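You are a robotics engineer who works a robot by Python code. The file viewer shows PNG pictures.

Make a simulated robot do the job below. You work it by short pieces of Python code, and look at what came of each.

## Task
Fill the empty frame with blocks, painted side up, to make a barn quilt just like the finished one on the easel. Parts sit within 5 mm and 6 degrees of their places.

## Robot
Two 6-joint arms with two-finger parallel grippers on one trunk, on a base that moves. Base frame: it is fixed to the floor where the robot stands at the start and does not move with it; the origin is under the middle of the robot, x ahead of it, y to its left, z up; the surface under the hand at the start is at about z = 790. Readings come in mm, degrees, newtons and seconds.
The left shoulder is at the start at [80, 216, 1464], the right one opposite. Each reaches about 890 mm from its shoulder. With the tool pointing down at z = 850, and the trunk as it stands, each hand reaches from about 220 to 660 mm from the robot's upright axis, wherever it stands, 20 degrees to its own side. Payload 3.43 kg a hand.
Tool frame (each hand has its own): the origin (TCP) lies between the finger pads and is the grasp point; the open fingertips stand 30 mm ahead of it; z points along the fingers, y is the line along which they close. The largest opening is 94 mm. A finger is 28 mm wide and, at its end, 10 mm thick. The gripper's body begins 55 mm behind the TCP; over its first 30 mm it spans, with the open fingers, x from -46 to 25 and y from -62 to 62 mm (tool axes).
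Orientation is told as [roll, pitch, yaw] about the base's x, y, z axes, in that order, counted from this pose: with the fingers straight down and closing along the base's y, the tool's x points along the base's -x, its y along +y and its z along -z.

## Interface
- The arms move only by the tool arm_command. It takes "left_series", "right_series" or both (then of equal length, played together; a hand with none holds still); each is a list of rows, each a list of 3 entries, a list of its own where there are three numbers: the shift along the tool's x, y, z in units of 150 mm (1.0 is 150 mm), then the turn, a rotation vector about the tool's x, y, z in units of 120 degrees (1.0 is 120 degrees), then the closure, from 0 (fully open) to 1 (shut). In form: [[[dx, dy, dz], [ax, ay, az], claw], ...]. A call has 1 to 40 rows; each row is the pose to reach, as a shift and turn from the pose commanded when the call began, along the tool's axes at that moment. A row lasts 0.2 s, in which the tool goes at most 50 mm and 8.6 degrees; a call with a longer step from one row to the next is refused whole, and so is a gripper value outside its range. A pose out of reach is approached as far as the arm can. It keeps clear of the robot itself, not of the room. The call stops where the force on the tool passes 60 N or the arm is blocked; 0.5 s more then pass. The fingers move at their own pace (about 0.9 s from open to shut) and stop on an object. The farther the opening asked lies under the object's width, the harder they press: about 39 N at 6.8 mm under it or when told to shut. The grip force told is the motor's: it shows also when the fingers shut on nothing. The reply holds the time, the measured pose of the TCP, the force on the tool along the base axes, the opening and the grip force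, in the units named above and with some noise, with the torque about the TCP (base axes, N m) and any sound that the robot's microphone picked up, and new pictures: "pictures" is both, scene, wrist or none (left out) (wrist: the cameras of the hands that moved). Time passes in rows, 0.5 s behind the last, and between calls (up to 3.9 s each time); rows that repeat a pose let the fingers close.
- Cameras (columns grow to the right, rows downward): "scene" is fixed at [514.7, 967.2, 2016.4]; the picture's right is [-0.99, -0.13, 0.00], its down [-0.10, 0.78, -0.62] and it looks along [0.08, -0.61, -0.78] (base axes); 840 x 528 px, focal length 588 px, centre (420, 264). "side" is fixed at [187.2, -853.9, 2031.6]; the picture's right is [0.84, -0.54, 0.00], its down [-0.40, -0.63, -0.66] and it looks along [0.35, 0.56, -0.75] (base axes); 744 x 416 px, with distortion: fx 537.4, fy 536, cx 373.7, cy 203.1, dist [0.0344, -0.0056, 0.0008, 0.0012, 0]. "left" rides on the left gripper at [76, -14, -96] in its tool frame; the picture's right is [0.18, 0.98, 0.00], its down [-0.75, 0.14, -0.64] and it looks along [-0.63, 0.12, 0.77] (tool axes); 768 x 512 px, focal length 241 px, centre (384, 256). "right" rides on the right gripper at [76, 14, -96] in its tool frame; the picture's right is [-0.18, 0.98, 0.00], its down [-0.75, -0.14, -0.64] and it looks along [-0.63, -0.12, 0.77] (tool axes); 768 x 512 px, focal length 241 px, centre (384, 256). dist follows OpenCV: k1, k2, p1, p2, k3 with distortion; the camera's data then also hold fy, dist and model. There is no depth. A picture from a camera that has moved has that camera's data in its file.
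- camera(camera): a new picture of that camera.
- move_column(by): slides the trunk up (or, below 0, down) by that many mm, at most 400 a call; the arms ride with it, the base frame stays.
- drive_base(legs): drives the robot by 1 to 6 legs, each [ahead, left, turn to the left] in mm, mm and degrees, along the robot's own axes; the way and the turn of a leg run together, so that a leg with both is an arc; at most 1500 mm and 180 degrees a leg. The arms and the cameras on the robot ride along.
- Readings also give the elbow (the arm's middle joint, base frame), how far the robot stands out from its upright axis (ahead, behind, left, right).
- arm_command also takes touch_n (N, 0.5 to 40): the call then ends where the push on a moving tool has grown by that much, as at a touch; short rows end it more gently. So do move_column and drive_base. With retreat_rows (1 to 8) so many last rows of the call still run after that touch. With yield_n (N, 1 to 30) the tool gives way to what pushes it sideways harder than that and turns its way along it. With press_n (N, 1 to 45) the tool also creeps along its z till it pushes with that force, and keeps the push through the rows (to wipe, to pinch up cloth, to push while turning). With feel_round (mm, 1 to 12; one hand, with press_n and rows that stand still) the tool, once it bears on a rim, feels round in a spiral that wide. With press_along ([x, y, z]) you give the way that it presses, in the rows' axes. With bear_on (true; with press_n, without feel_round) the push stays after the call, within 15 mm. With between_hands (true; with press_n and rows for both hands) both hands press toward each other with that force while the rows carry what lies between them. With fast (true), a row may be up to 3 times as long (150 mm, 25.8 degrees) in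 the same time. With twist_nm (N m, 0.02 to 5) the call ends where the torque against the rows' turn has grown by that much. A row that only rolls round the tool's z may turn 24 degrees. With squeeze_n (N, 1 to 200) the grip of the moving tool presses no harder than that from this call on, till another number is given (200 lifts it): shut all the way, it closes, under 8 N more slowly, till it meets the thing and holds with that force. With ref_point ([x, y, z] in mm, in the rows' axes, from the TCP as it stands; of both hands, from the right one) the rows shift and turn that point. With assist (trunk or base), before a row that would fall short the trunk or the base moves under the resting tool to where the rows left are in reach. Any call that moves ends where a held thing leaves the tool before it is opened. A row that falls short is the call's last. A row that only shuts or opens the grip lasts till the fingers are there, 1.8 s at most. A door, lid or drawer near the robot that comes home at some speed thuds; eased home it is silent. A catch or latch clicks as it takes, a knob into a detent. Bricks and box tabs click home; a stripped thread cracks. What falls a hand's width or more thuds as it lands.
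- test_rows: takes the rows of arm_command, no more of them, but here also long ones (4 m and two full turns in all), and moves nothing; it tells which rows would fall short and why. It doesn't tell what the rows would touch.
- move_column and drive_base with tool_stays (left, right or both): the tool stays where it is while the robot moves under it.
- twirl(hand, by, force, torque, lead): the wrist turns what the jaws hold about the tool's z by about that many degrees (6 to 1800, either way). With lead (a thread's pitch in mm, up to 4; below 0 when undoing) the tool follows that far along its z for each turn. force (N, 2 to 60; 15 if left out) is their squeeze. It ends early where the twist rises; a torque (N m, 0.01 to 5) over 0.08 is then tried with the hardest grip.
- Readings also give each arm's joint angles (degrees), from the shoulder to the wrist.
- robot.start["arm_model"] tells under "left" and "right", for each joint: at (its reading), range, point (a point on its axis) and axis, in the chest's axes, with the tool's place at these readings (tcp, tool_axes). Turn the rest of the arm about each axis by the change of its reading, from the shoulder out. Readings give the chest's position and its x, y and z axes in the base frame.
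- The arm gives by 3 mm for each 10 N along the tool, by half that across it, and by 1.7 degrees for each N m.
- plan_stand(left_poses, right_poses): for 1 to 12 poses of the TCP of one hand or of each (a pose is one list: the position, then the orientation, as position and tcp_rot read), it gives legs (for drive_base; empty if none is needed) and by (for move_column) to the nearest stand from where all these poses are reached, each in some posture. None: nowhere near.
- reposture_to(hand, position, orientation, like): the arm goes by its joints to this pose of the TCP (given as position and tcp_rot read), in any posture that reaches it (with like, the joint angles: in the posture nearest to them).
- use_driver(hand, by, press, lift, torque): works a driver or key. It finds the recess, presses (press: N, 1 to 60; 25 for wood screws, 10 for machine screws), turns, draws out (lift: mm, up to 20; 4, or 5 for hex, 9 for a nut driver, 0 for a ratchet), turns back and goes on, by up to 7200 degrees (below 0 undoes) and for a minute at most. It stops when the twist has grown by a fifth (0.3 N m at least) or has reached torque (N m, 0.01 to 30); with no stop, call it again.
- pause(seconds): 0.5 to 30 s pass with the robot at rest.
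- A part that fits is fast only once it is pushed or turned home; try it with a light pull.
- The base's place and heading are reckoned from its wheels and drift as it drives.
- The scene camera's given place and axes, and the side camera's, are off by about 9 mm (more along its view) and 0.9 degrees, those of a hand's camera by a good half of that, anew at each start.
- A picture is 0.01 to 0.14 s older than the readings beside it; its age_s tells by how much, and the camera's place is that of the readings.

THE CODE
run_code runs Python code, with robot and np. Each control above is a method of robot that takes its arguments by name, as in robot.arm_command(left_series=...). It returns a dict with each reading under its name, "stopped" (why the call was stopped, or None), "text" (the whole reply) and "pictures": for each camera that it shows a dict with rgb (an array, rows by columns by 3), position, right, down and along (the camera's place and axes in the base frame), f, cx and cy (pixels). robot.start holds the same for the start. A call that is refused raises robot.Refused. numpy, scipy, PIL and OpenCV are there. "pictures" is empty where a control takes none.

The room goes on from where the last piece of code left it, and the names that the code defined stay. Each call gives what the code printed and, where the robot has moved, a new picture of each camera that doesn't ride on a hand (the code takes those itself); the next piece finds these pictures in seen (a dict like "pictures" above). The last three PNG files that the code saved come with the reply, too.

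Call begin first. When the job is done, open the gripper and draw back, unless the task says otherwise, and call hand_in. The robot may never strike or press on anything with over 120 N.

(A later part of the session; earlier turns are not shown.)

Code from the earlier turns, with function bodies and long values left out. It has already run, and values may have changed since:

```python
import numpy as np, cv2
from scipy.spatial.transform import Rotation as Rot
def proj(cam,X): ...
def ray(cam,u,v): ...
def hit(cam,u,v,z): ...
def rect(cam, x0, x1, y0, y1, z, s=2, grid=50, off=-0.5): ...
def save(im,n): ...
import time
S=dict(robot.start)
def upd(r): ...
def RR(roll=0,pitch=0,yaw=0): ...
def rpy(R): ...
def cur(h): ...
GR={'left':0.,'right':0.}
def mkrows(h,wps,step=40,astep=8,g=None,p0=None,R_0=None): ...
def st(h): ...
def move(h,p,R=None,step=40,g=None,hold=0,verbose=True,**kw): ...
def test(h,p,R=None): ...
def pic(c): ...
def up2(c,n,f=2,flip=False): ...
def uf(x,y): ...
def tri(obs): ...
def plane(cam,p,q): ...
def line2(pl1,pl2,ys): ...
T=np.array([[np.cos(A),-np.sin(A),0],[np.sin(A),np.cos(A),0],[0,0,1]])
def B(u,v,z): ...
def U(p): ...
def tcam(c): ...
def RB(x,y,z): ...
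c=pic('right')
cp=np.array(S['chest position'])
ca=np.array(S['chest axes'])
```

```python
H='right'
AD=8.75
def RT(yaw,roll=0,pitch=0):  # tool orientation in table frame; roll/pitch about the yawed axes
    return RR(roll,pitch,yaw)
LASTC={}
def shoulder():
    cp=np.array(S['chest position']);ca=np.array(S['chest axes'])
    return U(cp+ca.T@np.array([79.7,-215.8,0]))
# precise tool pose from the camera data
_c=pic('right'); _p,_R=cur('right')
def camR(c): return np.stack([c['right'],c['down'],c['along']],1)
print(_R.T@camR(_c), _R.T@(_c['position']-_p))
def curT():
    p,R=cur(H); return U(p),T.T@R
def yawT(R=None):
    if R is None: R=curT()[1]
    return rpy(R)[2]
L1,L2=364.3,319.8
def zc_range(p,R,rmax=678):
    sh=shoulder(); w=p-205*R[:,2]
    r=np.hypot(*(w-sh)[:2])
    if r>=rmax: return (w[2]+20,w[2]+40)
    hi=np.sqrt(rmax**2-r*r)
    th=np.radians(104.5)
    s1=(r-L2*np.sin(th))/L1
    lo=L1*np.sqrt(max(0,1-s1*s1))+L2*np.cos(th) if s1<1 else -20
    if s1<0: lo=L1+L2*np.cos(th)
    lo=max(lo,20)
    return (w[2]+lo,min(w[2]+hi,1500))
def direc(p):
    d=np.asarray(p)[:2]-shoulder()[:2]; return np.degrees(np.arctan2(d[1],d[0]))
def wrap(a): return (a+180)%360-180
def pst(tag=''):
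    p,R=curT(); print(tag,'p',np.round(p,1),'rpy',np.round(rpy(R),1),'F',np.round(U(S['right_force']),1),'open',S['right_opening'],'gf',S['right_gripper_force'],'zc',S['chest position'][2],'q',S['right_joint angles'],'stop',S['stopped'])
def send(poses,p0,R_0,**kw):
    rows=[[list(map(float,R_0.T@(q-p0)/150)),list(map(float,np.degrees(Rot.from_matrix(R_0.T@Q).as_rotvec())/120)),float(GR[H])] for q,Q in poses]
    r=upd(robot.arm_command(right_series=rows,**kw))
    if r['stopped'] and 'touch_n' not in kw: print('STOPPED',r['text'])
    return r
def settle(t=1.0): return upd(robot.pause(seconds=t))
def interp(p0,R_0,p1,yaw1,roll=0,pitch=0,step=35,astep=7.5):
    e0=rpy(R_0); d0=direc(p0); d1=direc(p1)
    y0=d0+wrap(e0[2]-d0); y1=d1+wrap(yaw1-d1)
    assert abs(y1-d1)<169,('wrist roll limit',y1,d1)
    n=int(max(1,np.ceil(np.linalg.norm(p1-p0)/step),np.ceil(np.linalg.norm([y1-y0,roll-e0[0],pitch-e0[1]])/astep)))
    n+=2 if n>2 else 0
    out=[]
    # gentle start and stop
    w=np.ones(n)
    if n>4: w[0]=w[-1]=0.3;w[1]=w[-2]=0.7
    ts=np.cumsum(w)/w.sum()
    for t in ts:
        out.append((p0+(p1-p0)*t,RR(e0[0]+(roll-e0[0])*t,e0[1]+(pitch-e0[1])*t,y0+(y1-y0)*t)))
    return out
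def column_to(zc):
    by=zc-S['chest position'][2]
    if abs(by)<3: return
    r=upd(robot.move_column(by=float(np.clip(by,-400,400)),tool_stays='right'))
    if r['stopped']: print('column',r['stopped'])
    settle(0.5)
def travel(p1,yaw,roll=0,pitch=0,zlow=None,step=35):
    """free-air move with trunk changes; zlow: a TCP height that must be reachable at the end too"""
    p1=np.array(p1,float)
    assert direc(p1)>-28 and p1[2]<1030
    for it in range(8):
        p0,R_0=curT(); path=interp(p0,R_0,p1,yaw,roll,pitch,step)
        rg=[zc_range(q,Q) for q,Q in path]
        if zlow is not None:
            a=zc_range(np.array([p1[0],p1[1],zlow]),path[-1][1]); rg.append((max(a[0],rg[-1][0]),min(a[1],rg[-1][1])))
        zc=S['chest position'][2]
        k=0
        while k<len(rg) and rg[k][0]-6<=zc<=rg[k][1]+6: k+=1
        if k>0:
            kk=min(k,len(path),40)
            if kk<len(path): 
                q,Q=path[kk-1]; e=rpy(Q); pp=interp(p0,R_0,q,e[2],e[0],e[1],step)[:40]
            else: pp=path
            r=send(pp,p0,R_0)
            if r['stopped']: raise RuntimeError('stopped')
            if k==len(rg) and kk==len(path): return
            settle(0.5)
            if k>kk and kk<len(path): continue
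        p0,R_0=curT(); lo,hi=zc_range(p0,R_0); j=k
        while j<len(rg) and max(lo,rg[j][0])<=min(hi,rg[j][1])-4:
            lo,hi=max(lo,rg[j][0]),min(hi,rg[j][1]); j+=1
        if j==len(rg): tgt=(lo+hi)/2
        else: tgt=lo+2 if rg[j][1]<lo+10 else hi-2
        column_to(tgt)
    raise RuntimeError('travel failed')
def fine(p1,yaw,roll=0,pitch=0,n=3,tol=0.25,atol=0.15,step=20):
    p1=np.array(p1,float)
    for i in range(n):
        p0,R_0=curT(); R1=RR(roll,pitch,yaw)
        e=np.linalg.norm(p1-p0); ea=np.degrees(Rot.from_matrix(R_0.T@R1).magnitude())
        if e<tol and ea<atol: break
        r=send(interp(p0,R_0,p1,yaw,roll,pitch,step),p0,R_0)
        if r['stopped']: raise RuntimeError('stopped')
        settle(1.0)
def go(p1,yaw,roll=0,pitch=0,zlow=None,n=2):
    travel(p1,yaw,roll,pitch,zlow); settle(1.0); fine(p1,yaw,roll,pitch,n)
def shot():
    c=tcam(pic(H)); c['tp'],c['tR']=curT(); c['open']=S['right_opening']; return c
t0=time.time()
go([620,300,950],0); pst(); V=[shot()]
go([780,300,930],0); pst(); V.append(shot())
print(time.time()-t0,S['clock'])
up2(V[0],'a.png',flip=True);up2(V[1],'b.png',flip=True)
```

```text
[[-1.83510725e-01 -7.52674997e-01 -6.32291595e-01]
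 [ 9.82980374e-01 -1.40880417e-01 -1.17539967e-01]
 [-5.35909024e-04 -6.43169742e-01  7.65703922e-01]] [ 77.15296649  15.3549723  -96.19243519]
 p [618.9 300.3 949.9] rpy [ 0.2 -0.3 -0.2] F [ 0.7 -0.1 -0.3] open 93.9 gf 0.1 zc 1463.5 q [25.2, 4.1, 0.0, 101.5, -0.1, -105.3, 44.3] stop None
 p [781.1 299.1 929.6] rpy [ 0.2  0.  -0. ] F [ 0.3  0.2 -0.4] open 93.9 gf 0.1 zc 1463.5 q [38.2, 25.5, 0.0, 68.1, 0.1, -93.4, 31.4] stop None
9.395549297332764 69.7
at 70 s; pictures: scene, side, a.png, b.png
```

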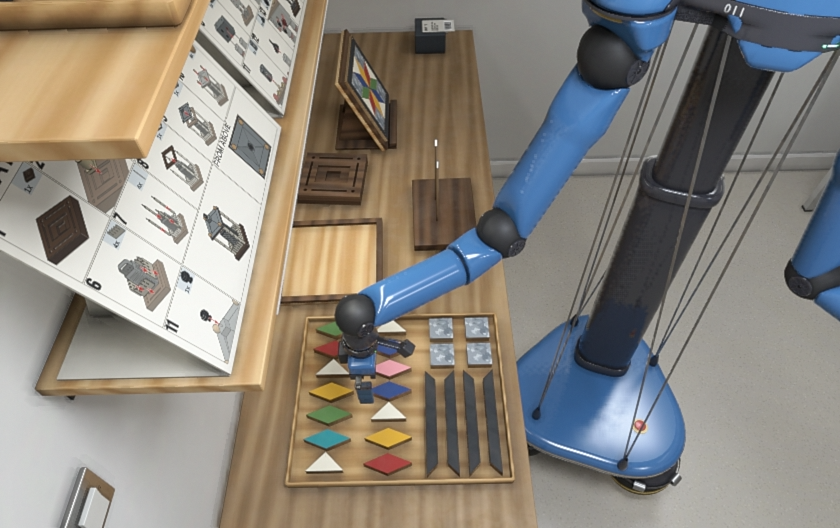

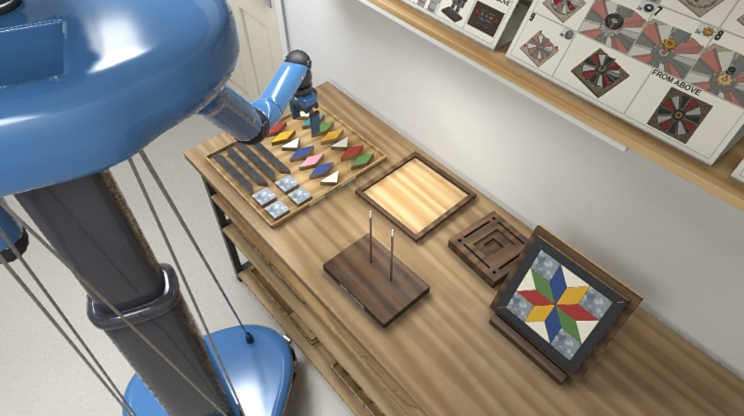

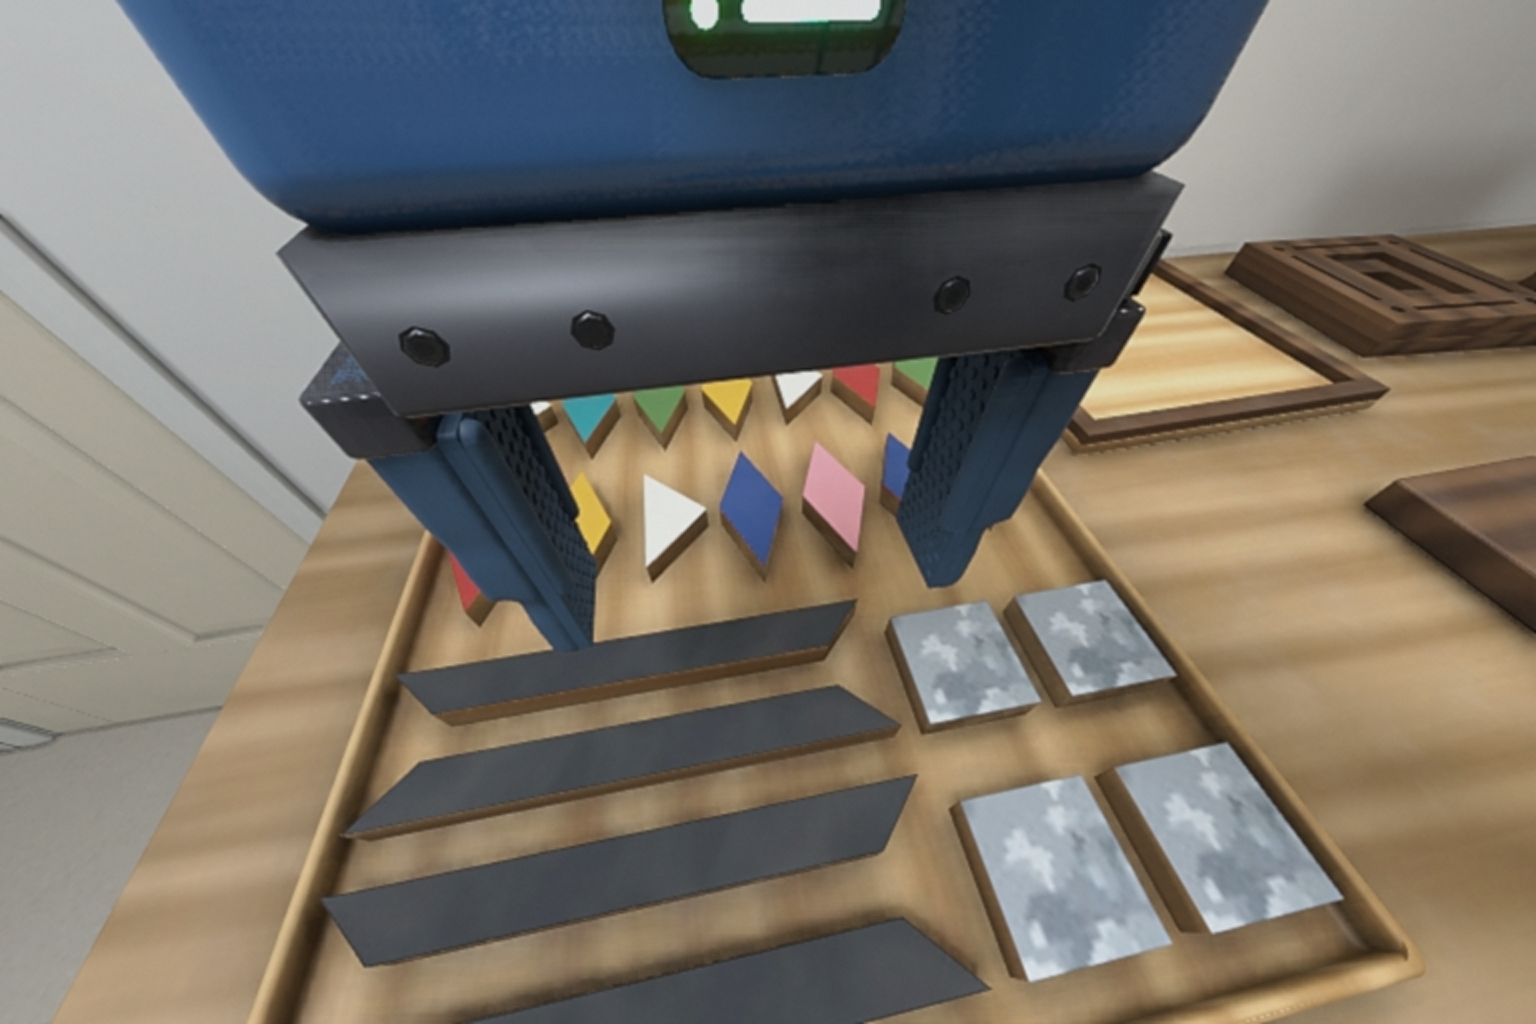

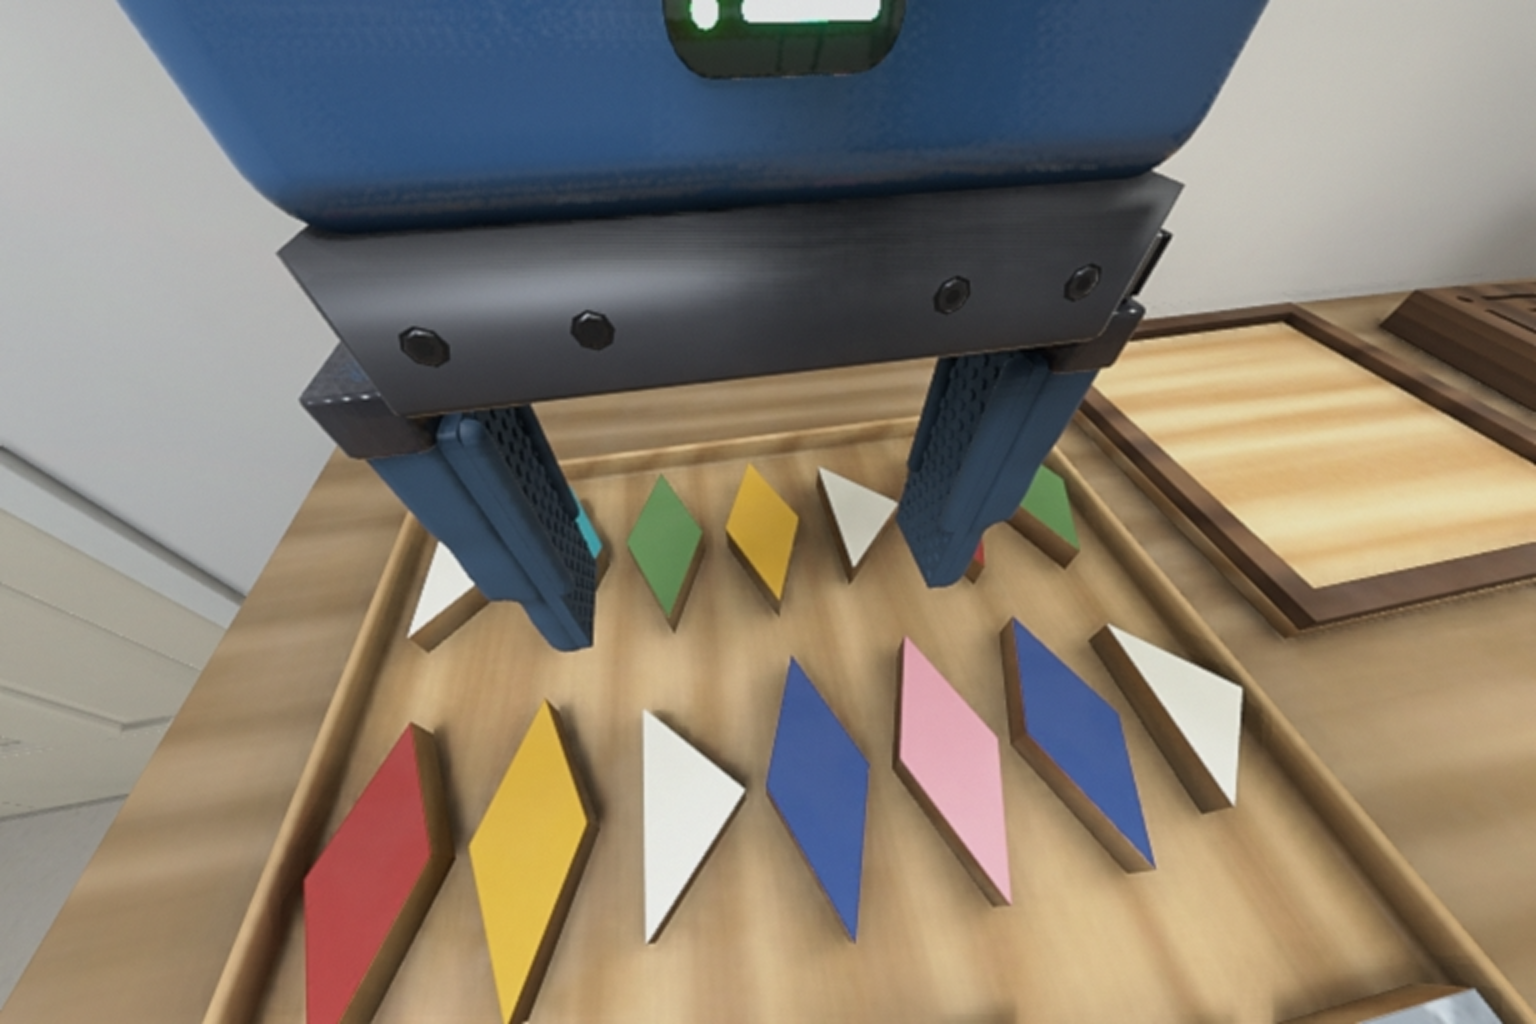

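```python
t0=time.time()
for p,yaw,ro,pi in [([800,200,900],0,0,0),([800,380,900],20,0,0),([800,330,900],80,0,0),([760,280,910],130,0,0),([700,280,900],180,0,0),([740,300,900],120,0,-20),([780,300,880],30,0,-20),([800,250,900],-50,0,0),([740,250,900],-100,0,0),([660,280,920],-100,0,0),([600,300,900],-60,0,-15),([600,170,900],0,0,0),([620,330,900],90,0,0)]:
    travel(p,yaw,ro,pi); settle(1.5); pst(); V.append(shot())
print(time.time()-t0)
def montage(ims,nc=3,n='a.png'):
    h,w=ims[0].shape[:2]; nr=(len(ims)+nc-1)//nc
    M=np.zeros((nr*h,nc*w,3),np.uint8)
    for i,im in enumerate(ims): M[i//nc*h:i//nc*h+h,i%nc*w:i%nc*w+w]=im
    save(M,n)
montage([cv2.resize(c['rgb'][::-1,::-1],None,fx=.5,fy=.5,interpolation=cv2.INTER_AREA) for c in V],4)
save(rect(V[1],660,1000,50,520,810,3),'b.png')
save(rect(V[0],440,800,50,520,810,3),'c.png')
```

```text
p [800.7 200.8 900. ] rpy [ 0.2  0.  -0. ] F [ 0.1  0.2 -0.5] open 93.9 gf 0.0 zc 1463.5 q [49.3, 21.3, 0.0, 69.2, 0.1, -90.5, 20.3] stop None
 p [801.  378.1 900.3] rpy [-0.4  0.4 19.8] F [ 0.1  0.1 -0.2] open 93.9 gf 0.0 zc 1463.5 q [32.3, 43.1, 0.0, 31.6, -0.2, -75.0, 17.6] stop None
 p [799.  331.2 899.9] rpy [-0.4 -0.6 79.9] F [-0.1  0.6 -0.4] open 93.9 gf 0.0 zc 1463.5 q [36.3, 32.7, 0.0, 50.6, 0.1, -82.6, -46.7] stop None
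 p [759.8 279.8 909.9] rpy [  0.    0.2 130.2] F [-0.6 -0.5  0.8] open 93.9 gf 0.3 zc 1463.5 q [38.8, 20.6, 0.0, 71.9, -0.1, -92.6, -99.6] stop None
 p [698.6 280.9 900.8] rpy [ 0.000e+00 -1.000e-01  1.799e+02] F [-0.2 -0.2 -0.2] open 93.9 gf 0.0 zc 1463.5 q [34.6, 11.8, 0.0, 82.8, 0.1, -94.7, -145.1] stop None
 p [741.5 300.4 900.6] rpy [  0.5 -20.3 120.2] F [ 1.  -0.1  0. ] open 93.9 gf 0.0 zc 1463.5 q [44.1, 20.5, 0.0, 68.2, 20.2, -90.8, -94.8] stop None
 p [780.3 298.4 879.2] rpy [ -0.1 -20.3  30. ] F [-0.2  0.1 -0.4] open 93.9 gf 0.0 zc 1463.5 q [37.9, 13.6, 0.0, 74.3, -0.7, -67.6, 1.8] stop None
 p [800.1 251.4 899.7] rpy [ -0.1  -0.1 -50.1] F [-0.3 -0.5  0.5] open 93.9 gf 0.0 zc 1463.5 q [43.9, 25.0, 0.0, 63.6, -0.1, -88.6, 75.6] stop None
 p [741.  249.4 900.5] rpy [  0.1   0.3 -99.8] F [-0.4 -0.4 -0.4] open 93.9 gf 0.2 zc 1463.5 q [41.0, 15.0, 0.0, 78.4, 0.2, -93.1, 128.4] stop None
 p [659.2 279.4 920.4] rpy [-1.000e-01 -2.000e-01 -1.001e+02] F [ 0.1 -0.  -0.3] open 93.9 gf 0.1 zc 1463.5 q [31.3, 6.8, 0.0, 92.9, -0.1, -99.9, 138.1] stop None
 p [600.9 301.  897.8] rpy [ -0.  -14.9 -60. ] F [ 0.1  0.5 -0.9] open 93.9 gf 0.1 zc 1463.5 q [15.4, 4.8, 0.0, 90.3, -13.8, -101.0, 112.2] stop None
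 p [598.1 171.8 900.7] rpy [ 0.  -0.2 -0.3] F [ 0.7  0.6 -0.5] open 93.9 gf 0.4 zc 1463.5 q [40.8, -11.1, 0.0, 108.7, -0.1, -97.5, 28.9] stop None
 p [622.5 328.5 900. ] rpy [ 0.1  0.1 90.3] F [ 0.1  0.2 -0.2] open 93.9 gf 0.1 zc 1463.5 q [22.4, 7.3, 0.0, 88.6, -0.1, -96.1, -43.0] stop None
45.98295831680298
at 120 s; pictures: scene, side, a.png, b.png, c.png
```

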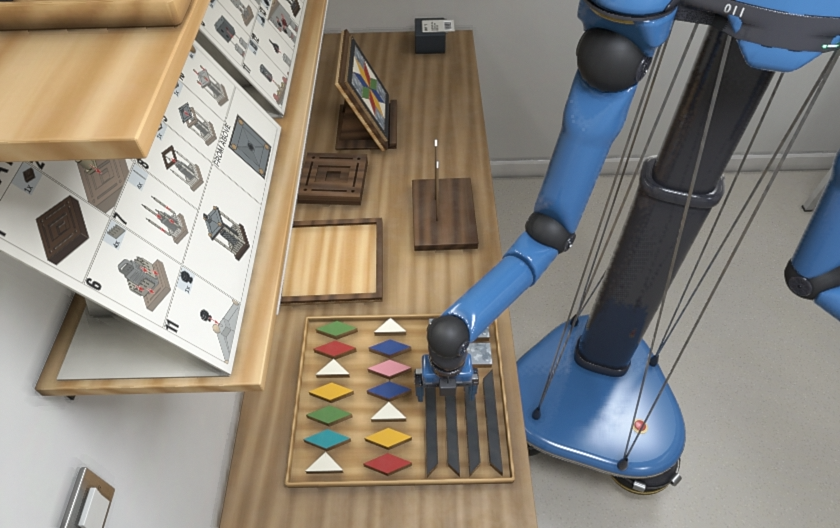

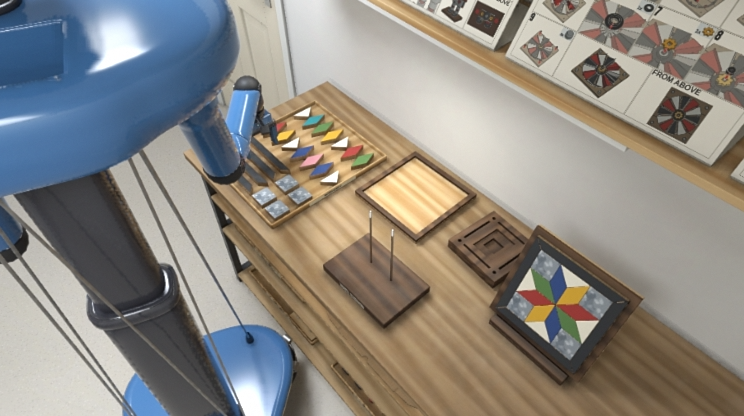

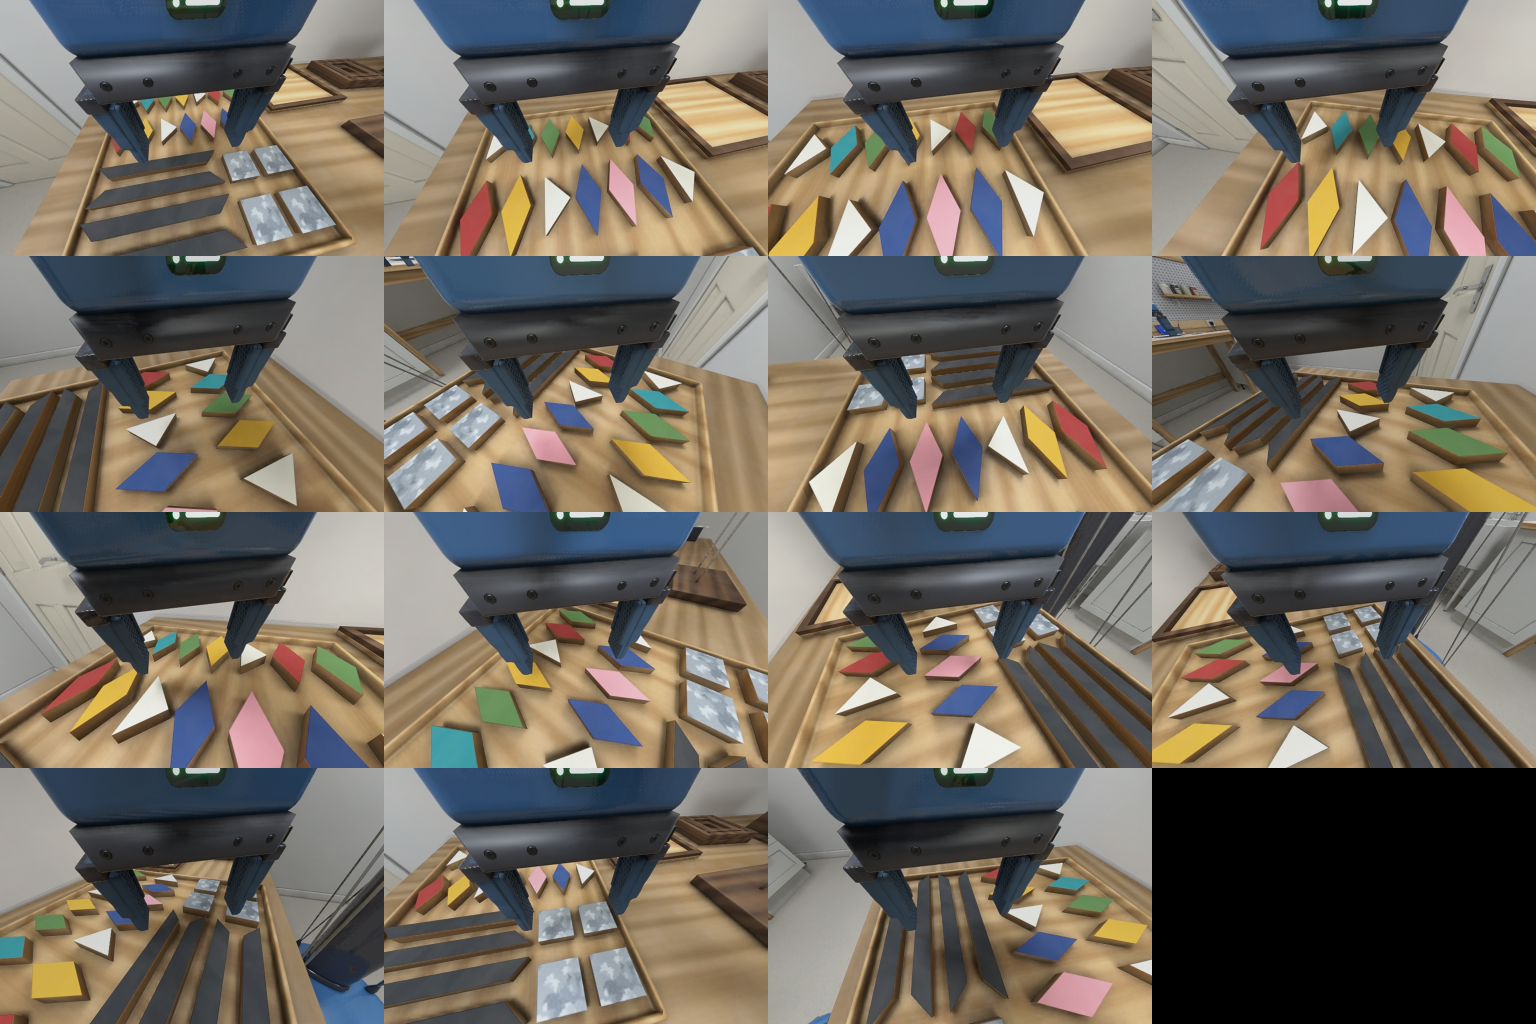

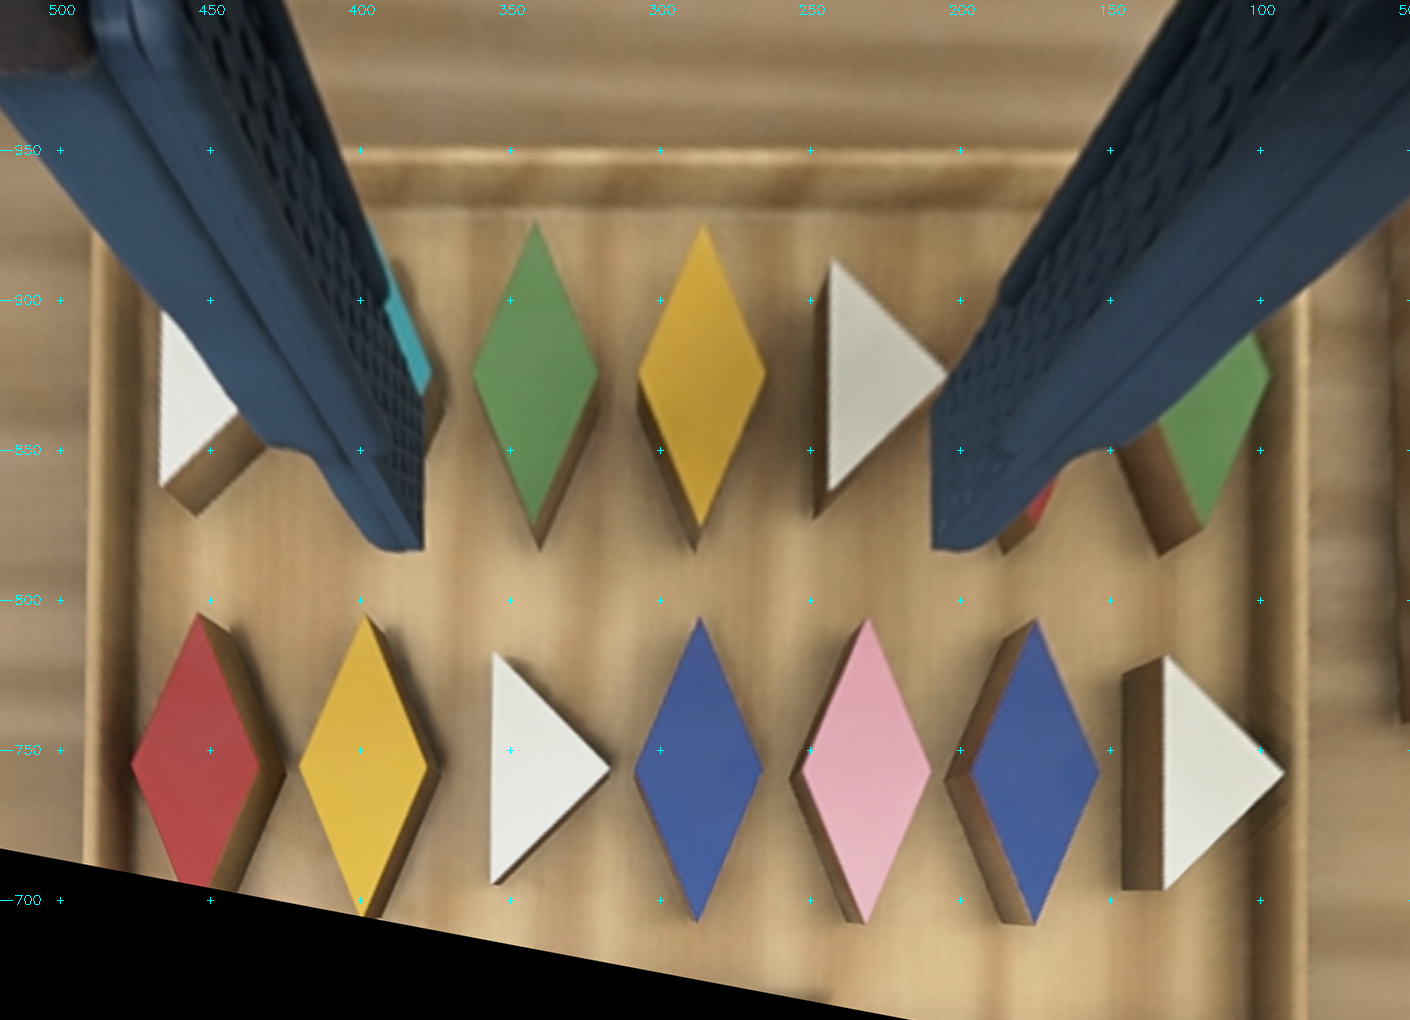

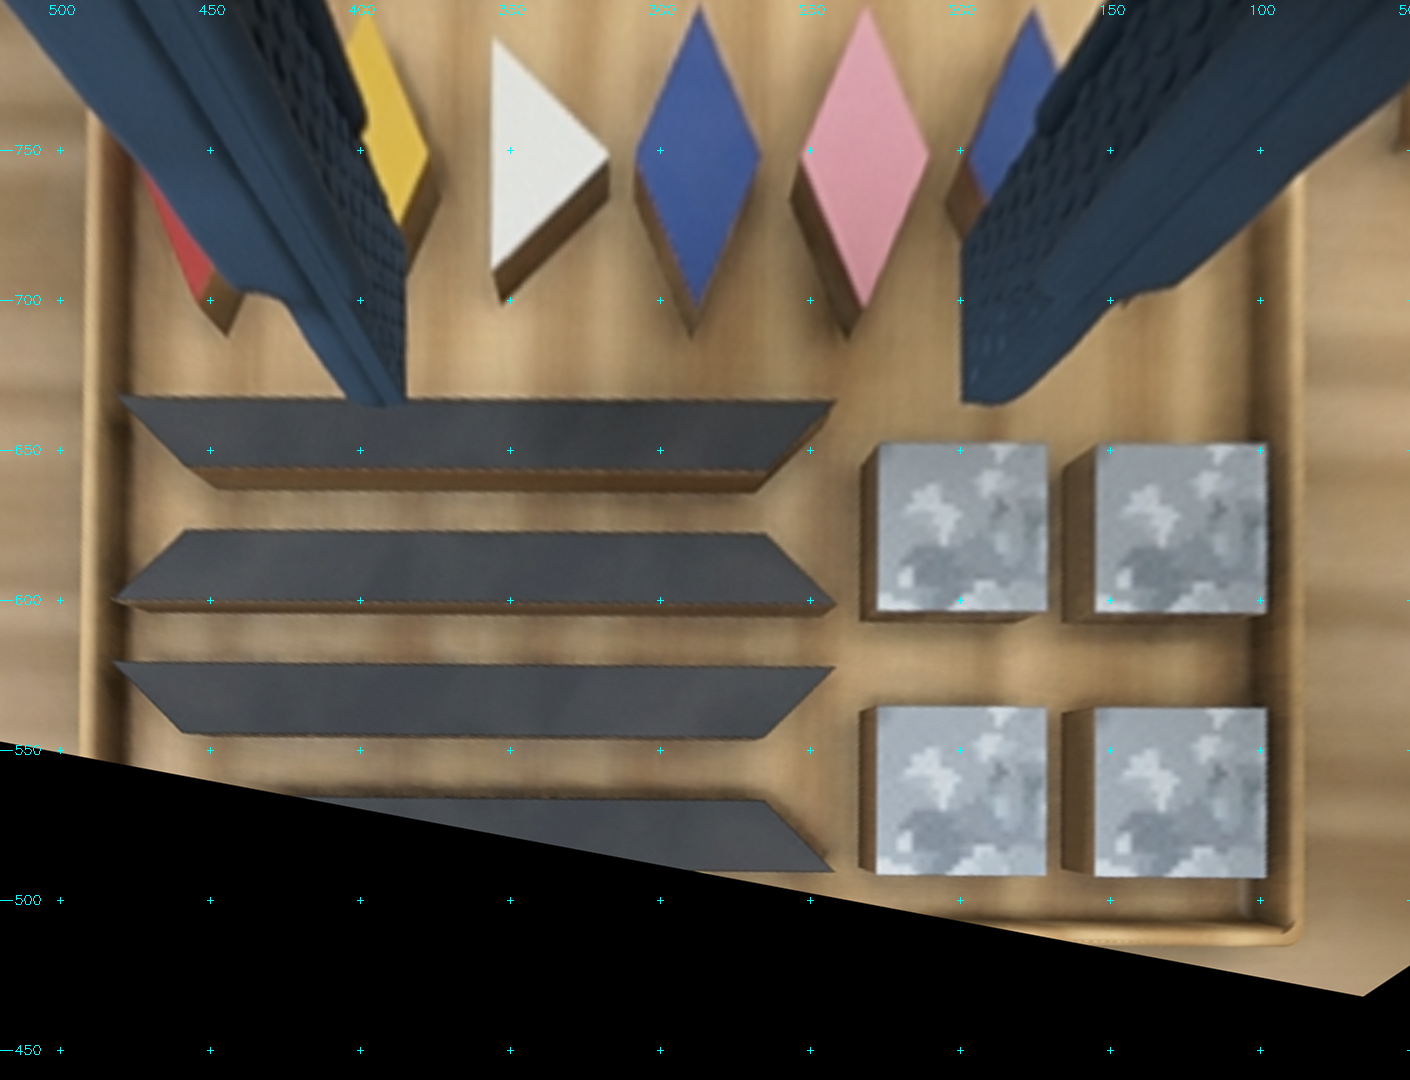

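```python
from scipy.optimize import least_squares
from scipy.ndimage import map_coordinates
from scipy.sparse import lil_matrix
MR=np.array([[-1.83510725e-01,-7.52674997e-01,-6.32291595e-01],[9.82980374e-01,-1.40880417e-01,-1.17539967e-01],[-5.35909024e-04,-6.43169742e-01,7.65703922e-01]])
MR=Rot.from_matrix(np.mean([c['tR'].T@camR(c) for c in V],0)).as_matrix()
MP=np.mean([c['tR'].T@(c['position']-c['tp']) for c in V],0); print(MR,MP)
CAL=np.zeros(8)   # dpos(tool axes), drot (cam axes, deg), df, k1
DIM=dict(s=55.,a=55.,q=55.,L=236.,w=23.)
def shape(k,D=None):
    D=D or DIM
    if k=='D': s=D['s'];c_,s_=s*np.cos(np.pi/8),s*np.sin(np.pi/8); return np.array([[c_,0],[0,s_],[-c_,0],[0,-s_]])
    if k=='T': h=D['a']/np.sqrt(2); return np.array([[h/2,0],[-h/2,h],[-h/2,-h]])
    if k=='Q': a=D['q']/2; return np.array([[a,a],[-a,a],[-a,-a],[a,-a]])
    if k=='S': L,w=D['L'],D['w']; return np.array([[w/2,L/2],[-w/2,L/2-w],[-w/2,-L/2+w],[w/2,-L/2]])
def rot2(t): t=np.radians(t); return np.array([[np.cos(t),-np.sin(t)],[np.sin(t),np.cos(t)]])
def poly(k,pose,z=None,D=None):
    P_=shape(k,D)@rot2(pose[2]).T+np.array(pose[:2])
    return P_ if z is None else np.c_[P_,np.full(len(P_),z)]
def cc(c,cal=None,dv=None):
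    cal=CAL if cal is None else cal
    Rc=Rot.from_matrix(camR(c)).as_matrix(); Rt=Rc@MR.T
    pos=c['position']+Rt@cal[:3]; Rc=Rc@Rot.from_rotvec(np.radians(cal[3:6])).as_matrix()
    if dv is None: dv=c.get('dv')
    if dv is not None:
        dR=Rot.from_rotvec(np.radians(dv[3:6])).as_matrix(); piv=c['tp']+Rt[:,2]*30
        pos=piv+dR@(pos-piv)+dv[:3]; Rc=dR@Rc
    d=dict(position=pos,right=Rc[:,0],down=Rc[:,1],along=Rc[:,2],f=c['f']+cal[6],cx=c['cx'],cy=c['cy'],rgb=c['rgb'])
    return d
def toolcam(cal=None):
    cal=CAL if cal is None else cal
    Rc=MR@Rot.from_rotvec(np.radians(cal[3:6])).as_matrix()
    return dict(position=MP+cal[:3],right=Rc[:,0],down=Rc[:,1],along=Rc[:,2],f=240.9+cal[6],cx=384.,cy=256.)
def gmask(o,dil=5):
    m=np.zeros((512,768),np.uint8); tc=toolcam()
    body=np.array([uf(*p) for p in [(110,0),(270,250),(295,400),(350,465),(445,460),(535,412),(935,362),(1040,375),(1120,372),(1175,240),(1275,0)]])
    cv2.fillPoly(m,[np.int32(body)],1)
    for sg in(1,-1):
        for (z0,z1,t0,t1) in[(10,30,11,10),(-45,14,22,16)]:
            pts=np.array([[x,sg*(o/2+y),z] for x in(-14.5,14.5) for z,t in((z0,t0),(z1,t1)) for y in(-0.5,t)])
            cv2.fillConvexPoly(m,cv2.convexHull(np.int32(np.round(proj(tc,pts)-.5))),1)
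    return cv2.dilate(m,np.ones((2*dil+1,2*dil+1),np.uint8))>0
def samp(img,uv):
    uv=np.asarray(uv,np.float32)-0.5; sh=uv.shape[:-1]; uv=uv.reshape(sh[0],-1,2)
    return cv2.remap(img,uv[...,0],uv[...,1],cv2.INTER_CUBIC,borderMode=cv2.BORDER_REPLICATE).reshape(*sh,-1)
def edges(cam,P3,mask,w=3.,kind='D',th=15.,minc=30,skipside=True,spacing=3.):
    """measure the edges of a top polygon (ccw). returns list of (edge idx, uv)"""
    img=cam['rgb'].astype(np.float32); out=[]
    if ((P3-cam['position'])@cam['along']).min()<20: return out
    uv=proj(cam,P3); cen=uv.mean(0); n=len(P3)
    for i in range(n):
        a,b=uv[i],uv[(i+1)%n]; Ln=np.linalg.norm(b-a)
        if Ln<4*w+4 or Ln>1500: continue
        t=(b-a)/Ln; nr=np.array([t[1],-t[0]]); 
        if nr@(a-cen)<0: nr=-nr
        mid=(P3[i]+P3[(i+1)%n])/2; sw=(proj(cam,mid-[0,0,th])-proj(cam,mid))@nr
        if skipside and 0.2<sw<3.0: continue
        ss=np.arange(w*1.5+1.5,Ln-w*1.5-1.5,spacing)
        if len(ss)==0: continue
        base=a+ss[:,None]*t; ds=np.arange(-w,w+.01,.25)
        ok=(base[:,0]>w+3)&(base[:,0]<765-w)&(base[:,1]>w+3)&(base[:,1]<509-w)
        base=base[ok]
        if len(base)==0: continue
        ok=np.ones(len(base),bool)
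        for d in(-w,0,w):
            q=np.int32(base+d*nr); ok&=~mask[q[:,1],q[:,0]]
        base=base[ok]
        if len(base)==0: continue
        pr=sum(samp(img,base[:,None]+ds[None,:,None]*nr+k*t) for k in(-1,0,1))/3
        cin=pr[:,:2].mean(1); 
        co=pr[:,-2:].mean(1)
        dv=cin-co; mag=np.linalg.norm(dv,axis=1)
        f=np.einsum('ijk,ik->ij',pr-co[:,None],dv)/(mag**2+1e-6)[:,None]
        for j in range(len(base)):
            if mag[j]<minc: continue
            k=np.argmax(f[j]<0.5)
            if k==0: continue
            d=ds[k-1]+.25*(f[j,k-1]-.5)/(f[j,k-1]-f[j,k])
            out.append((i,base[j]+d*nr))
    return out
def eres(cam,P3,idx,pts):
    uv=proj(cam,P3); a=uv[idx]; b=uv[(idx+1)%len(uv)]; t=b-a; t/=np.linalg.norm(t,axis=1)[:,None]
    return (pts-a)[:,0]*t[:,1]-(pts-a)[:,1]*t[:,0]
PC={}
for n,k,v in [('T1','T',447),('teal','D',397),('G1','D',341),('Y1','D',286),('T2','T',223),('R1','D',174),('G2','D',118)]: PC[n]=[k,np.array([875,v,0. if k=='D' else -90.])]
for n,k,v in [('R2','D',454),('Y2','D',398),('T3','T',336),('B1','D',287),('pink','D',231),('B2','D',175),('T4','T',112)]: PC[n]=[k,np.array([744,v,0. if k=='D' else -90.])]
for n,u,a in[('S1',655,0),('S2',611,180),('S3',566,0),('S4',522,180)]: PC[n]=['S',np.array([u,361,a],float)]
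for n,u,v in[('Q1',624,199),('Q2',624,126),('Q3',536,199),('Q4',536,126)]: PC[n]=['Q',np.array([u,v,0.])]
ZT=811.
def overlay(c,items,f=2,pts=None,cam=None):
    cam=cam or cc(c); im=cv2.resize(c['rgb'],None,fx=f,fy=f,interpolation=cv2.INTER_CUBIC)
    for P3 in items:
        if ((P3-cam['position'])@cam['along']).min()<20: continue
        cv2.polylines(im,[np.int32((proj(cam,P3)*f-.5)*16)],True,(0,255,0),1,cv2.LINE_AA,4)
    if pts is not None:
        for p in pts: cv2.circle(im,tuple(np.int32((p*f-.5)*16).tolist()),16,(255,0,255),-1,cv2.LINE_AA,4)
    return im[::-1,::-1].copy()
M94=gmask(94)
im=overlay(V[6],[poly(k,p,ZT) for k,p in PC.values()]); mm=cv2.resize(M94.astype(np.uint8),None,fx=2,fy=2)[::-1,::-1]>0
im[mm,0]=120; save(im,'a.png')
```

```text
[[-1.83803732e-01 -7.53546705e-01 -6.31176324e-01]
 [ 9.82962963e-01 -1.40880684e-01 -1.18052726e-01]
 [ 3.76899059e-05 -6.42121481e-01  7.66602897e-01]] [ 76.57553889  14.69976973 -96.4665162 ]
at 120 s; pictures: a.png
```

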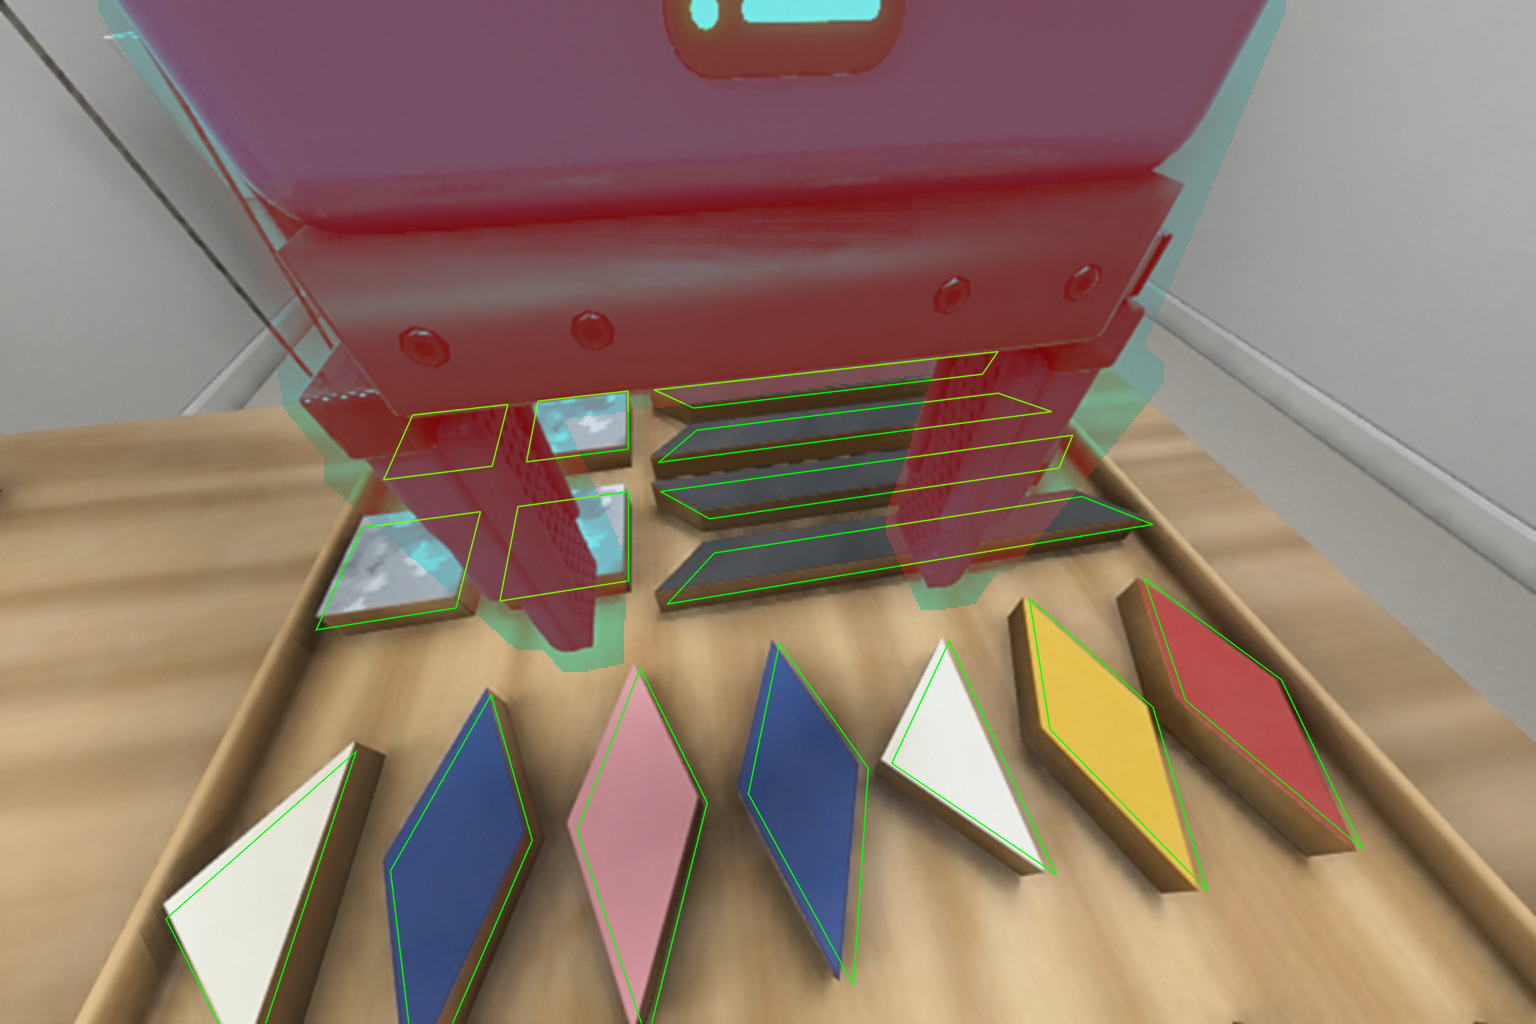

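```python
def bundle(views,pcs,w,dvs=(0.4,0.12),kinds='DTQS',fitf=False,fitdim=True,verbose=True):
    global CAL,ZT
    names=[n for n in pcs if pcs[n][0] in kinds]; obs=[]
    for vi,c in enumerate(views):
        cam=cc(c); m=gmask(c['open'])
        for ni,n in enumerate(names):
            k,p=pcs[n]; P3=poly(k,p,ZT)
            if np.linalg.norm(P3.mean(0)-cam['position'])>330: continue
            e=edges(cam,P3,m,w,k,skipside=w<4,spacing=5)
            if len(e)>3: obs.append((vi,ni,np.array([a for a,b in e]),np.array([b for a,b in e])))
    dk=list(DIM); nv=len(views); nn=len(names)
    x0=np.r_[CAL[:7],ZT,[DIM[k] for k in dk],np.ravel([pcs[n][1] for n in names]),np.ravel([c.get('dv',np.zeros(6)) for c in views])]
    o1=8+len(dk);o2=o1+3*nn; sig=np.tile([dvs[0]]*3+[dvs[1]]*3,nv)
    def fun(x):
        D=dict(zip(dk,x[8:o1])); cams=[cc(c,np.r_[x[:7],0],x[o2+6*i:o2+6*i+6]) for i,c in enumerate(views)]
        PP=[poly(pcs[n][0],x[o1+3*i:o1+3*i+3],x[7],D) for i,n in enumerate(names)]
        r=[eres(cams[vi],PP[ni],idx,pts) for vi,ni,idx,pts in obs]
        return np.concatenate(r+[x[o2:]/sig*.6,[x[6]*(0.05 if fitf else 30)],(x[8:o1]-x0[8:o1])*(0.05 if fitdim else 30),(x[o1:o2]-x0[o1:o2])*.01,x[:3]*.05])
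    N=len(fun(x0)); J=lil_matrix((N,len(x0)),dtype=int); k=0
    for vi,ni,idx,pts in obs:
        s=slice(k,k+len(idx)); J[s,:o1]=1; J[s,o1+3*ni:o1+3*ni+3]=1; J[s,o2+6*vi:o2+6*vi+6]=1; k+=len(idx)
    no=k
    for j in list(range(o2,len(x0)))+[6]+list(range(8,o2))+[0,1,2]: J[k,j]=1;k+=1
    from scipy.optimize._numdiff import approx_derivative,group_columns
    Js=J.tocsr(); grp=group_columns(Js); x=x0.copy()
    for it in range(5):
        r=fun(x); Jm=approx_derivative(fun,x,method='2-point',abs_step=1e-4,f0=r,sparsity=(Js,grp)).toarray()
        wt=np.ones(N); wt[:no]=1/(1+(r[:no]/(w/5))**2)
        x-=np.linalg.solve(Jm.T@(Jm*wt[:,None])+1e-6*np.eye(len(x)),Jm.T@(r*wt))
    r=fun(x)[:no]
    CAL=np.r_[x[:7],0];ZT=x[7];DIM.update(dict(zip(dk,x[8:o1])))
    for i,n in enumerate(names): pcs[n][1]=x[o1+3*i:o1+3*i+3].copy()
    for i,c in enumerate(views): c['dv']=x[o2+6*i:o2+6*i+6].copy()
    if verbose: print('w',w,'n',no,'med',np.round(np.median(abs(r)),3),'CAL',np.round(CAL,2),'ZT',round(ZT,2),{k:round(v,2) for k,v in DIM.items()})
np.set_printoptions(suppress=True,linewidth=200)
t0=time.time()
for w,kinds in[(8,'DT'),(6,'DT'),(6,'DTQS'),(4,'DTQS'),(2.5,'DTQS'),(2.5,'DTQS')]: bundle(V,PC,w,kinds=kinds)
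print(time.time()-t0)
for c in V: print(np.round(c['dv'],2))
for n in PC: print(n,np.round(PC[n][1],2))
save(overlay(V[6],[poly(k,p,ZT) for k,p in PC.values()]),'a.png')
```

```text
w 8 n 3671 med 0.175 CAL [ 1.06 -2.76  4.53 -0.33  0.05  0.3   0.    0.  ] ZT 813.18 {'s': np.float64(54.13), 'a': np.float64(54.06), 'q': np.float64(55.0), 'L': np.float64(236.0), 'w': np.float64(23.0)}
w 6 n 4435 med 0.129 CAL [ 1.2  -2.8   4.05 -0.37  0.06  0.3   0.    0.  ] ZT 813.48 {'s': np.float64(54.15), 'a': np.float64(54.2), 'q': np.float64(55.0), 'L': np.float64(236.0), 'w': np.float64(23.0)}
w 6 n 7736 med 0.203 CAL [ 1.4  -2.72  3.81 -0.42  0.06  0.28  0.01  0.  ] ZT 813.49 {'s': np.float64(54.23), 'a': np.float64(54.27), 'q': np.float64(54.66), 'L': np.float64(238.3), 'w': np.float64(23.75)}
w 4 n 8578 med 0.156 CAL [ 1.35 -2.71  3.69 -0.41  0.06  0.28  0.    0.  ] ZT 813.74 {'s': np.float64(54.13), 'a': np.float64(54.23), 'q': np.float64(54.61), 'L': np.float64(235.51), 'w': np.float64(23.49)}
w 2.5 n 8380 med 0.121 CAL [ 1.3  -2.73  3.72 -0.4   0.06  0.29  0.    0.  ] ZT 813.76 {'s': np.float64(54.07), 'a': np.float64(54.31), 'q': np.float64(54.54), 'L': np.float64(234.61), 'w': np.float64(23.34)}
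w 2.5 n 8373 med 0.12 CAL [ 1.29 -2.74  3.82 -0.4   0.06  0.28  0.    0.  ] ZT 813.72 {'s': np.float64(54.05), 'a': np.float64(54.28), 'q': np.float64(54.53), 'L': np.float64(234.36), 'w': np.float64(23.29)}
15.150484561920166
[-0.12  0.27  0.01 -0.06  0.04 -0.02]
[ 0.44 -0.3  -0.   -0.06 -0.01  0.01]
[-0.11 -0.54 -0.35 -0.09 -0.   -0.04]
[-0.87  1.14 -0.63  0.11 -0.04  0.01]
[ 0.87 -0.75  0.34 -0.13 -0.04  0.03]
[ 0.57  0.07 -0.01 -0.1   0.06 -0.04]
[ 0.07 -0.43  0.46  0.06  0.05  0.08]
[-1.01 -0.67 -0.51 -0.07 -0.01 -0.01]
[ 0.18 -0.76  0.58  0.02  0.08 -0.1 ]
[ 0.32  0.56  0.4  -0.04 -0.02  0.02]
[-0.53  0.58  0.11 -0.07 -0.03  0.11]
[-0.27 -0.15  0.45 -0.01 -0.01 -0.05]
[-0.43 -0.7  -0.1   0.03 -0.02  0.01]
[ 0.77  0.85  0.05 -0.01 -0.03 -0.03]
[ 0.1   0.82 -0.79  0.04  0.02  0.04]
T1 [872.81 439.67 -90.55]
teal [872.22 391.9   -0.66]
G1 [871.64 337.94  -0.5 ]
Y1 [871.13 283.84  -0.68]
T2 [870.65 223.33 -90.64]
R1 [869.91 175.78  -0.76]
G2 [869.11 121.64  -0.85]
R2 [744.51 447.46  -0.5 ]
Y2 [744.14 393.44  -0.63]
T3 [743.56 332.99 -90.59]
B1 [743.02 285.35  -0.63]
pink [742.39 231.25  -0.68]
B2 [741.83 177.1   -0.65]
T4 [741.08 116.48 -90.67]
S1 [652.54 357.83  -0.71]
S2 [609.53 358.07 179.35]
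S3 [566.38 358.62  -0.62]
S4 [523.37 359.51 179.28]
Q1 [621.77 200.39  -0.7 ]
Q2 [620.97 130.18  -0.63]
Q3 [536.57 201.36  -0.67]
Q4 [535.61 122.36  -0.64]
at 120 s; pictures: a.png
```

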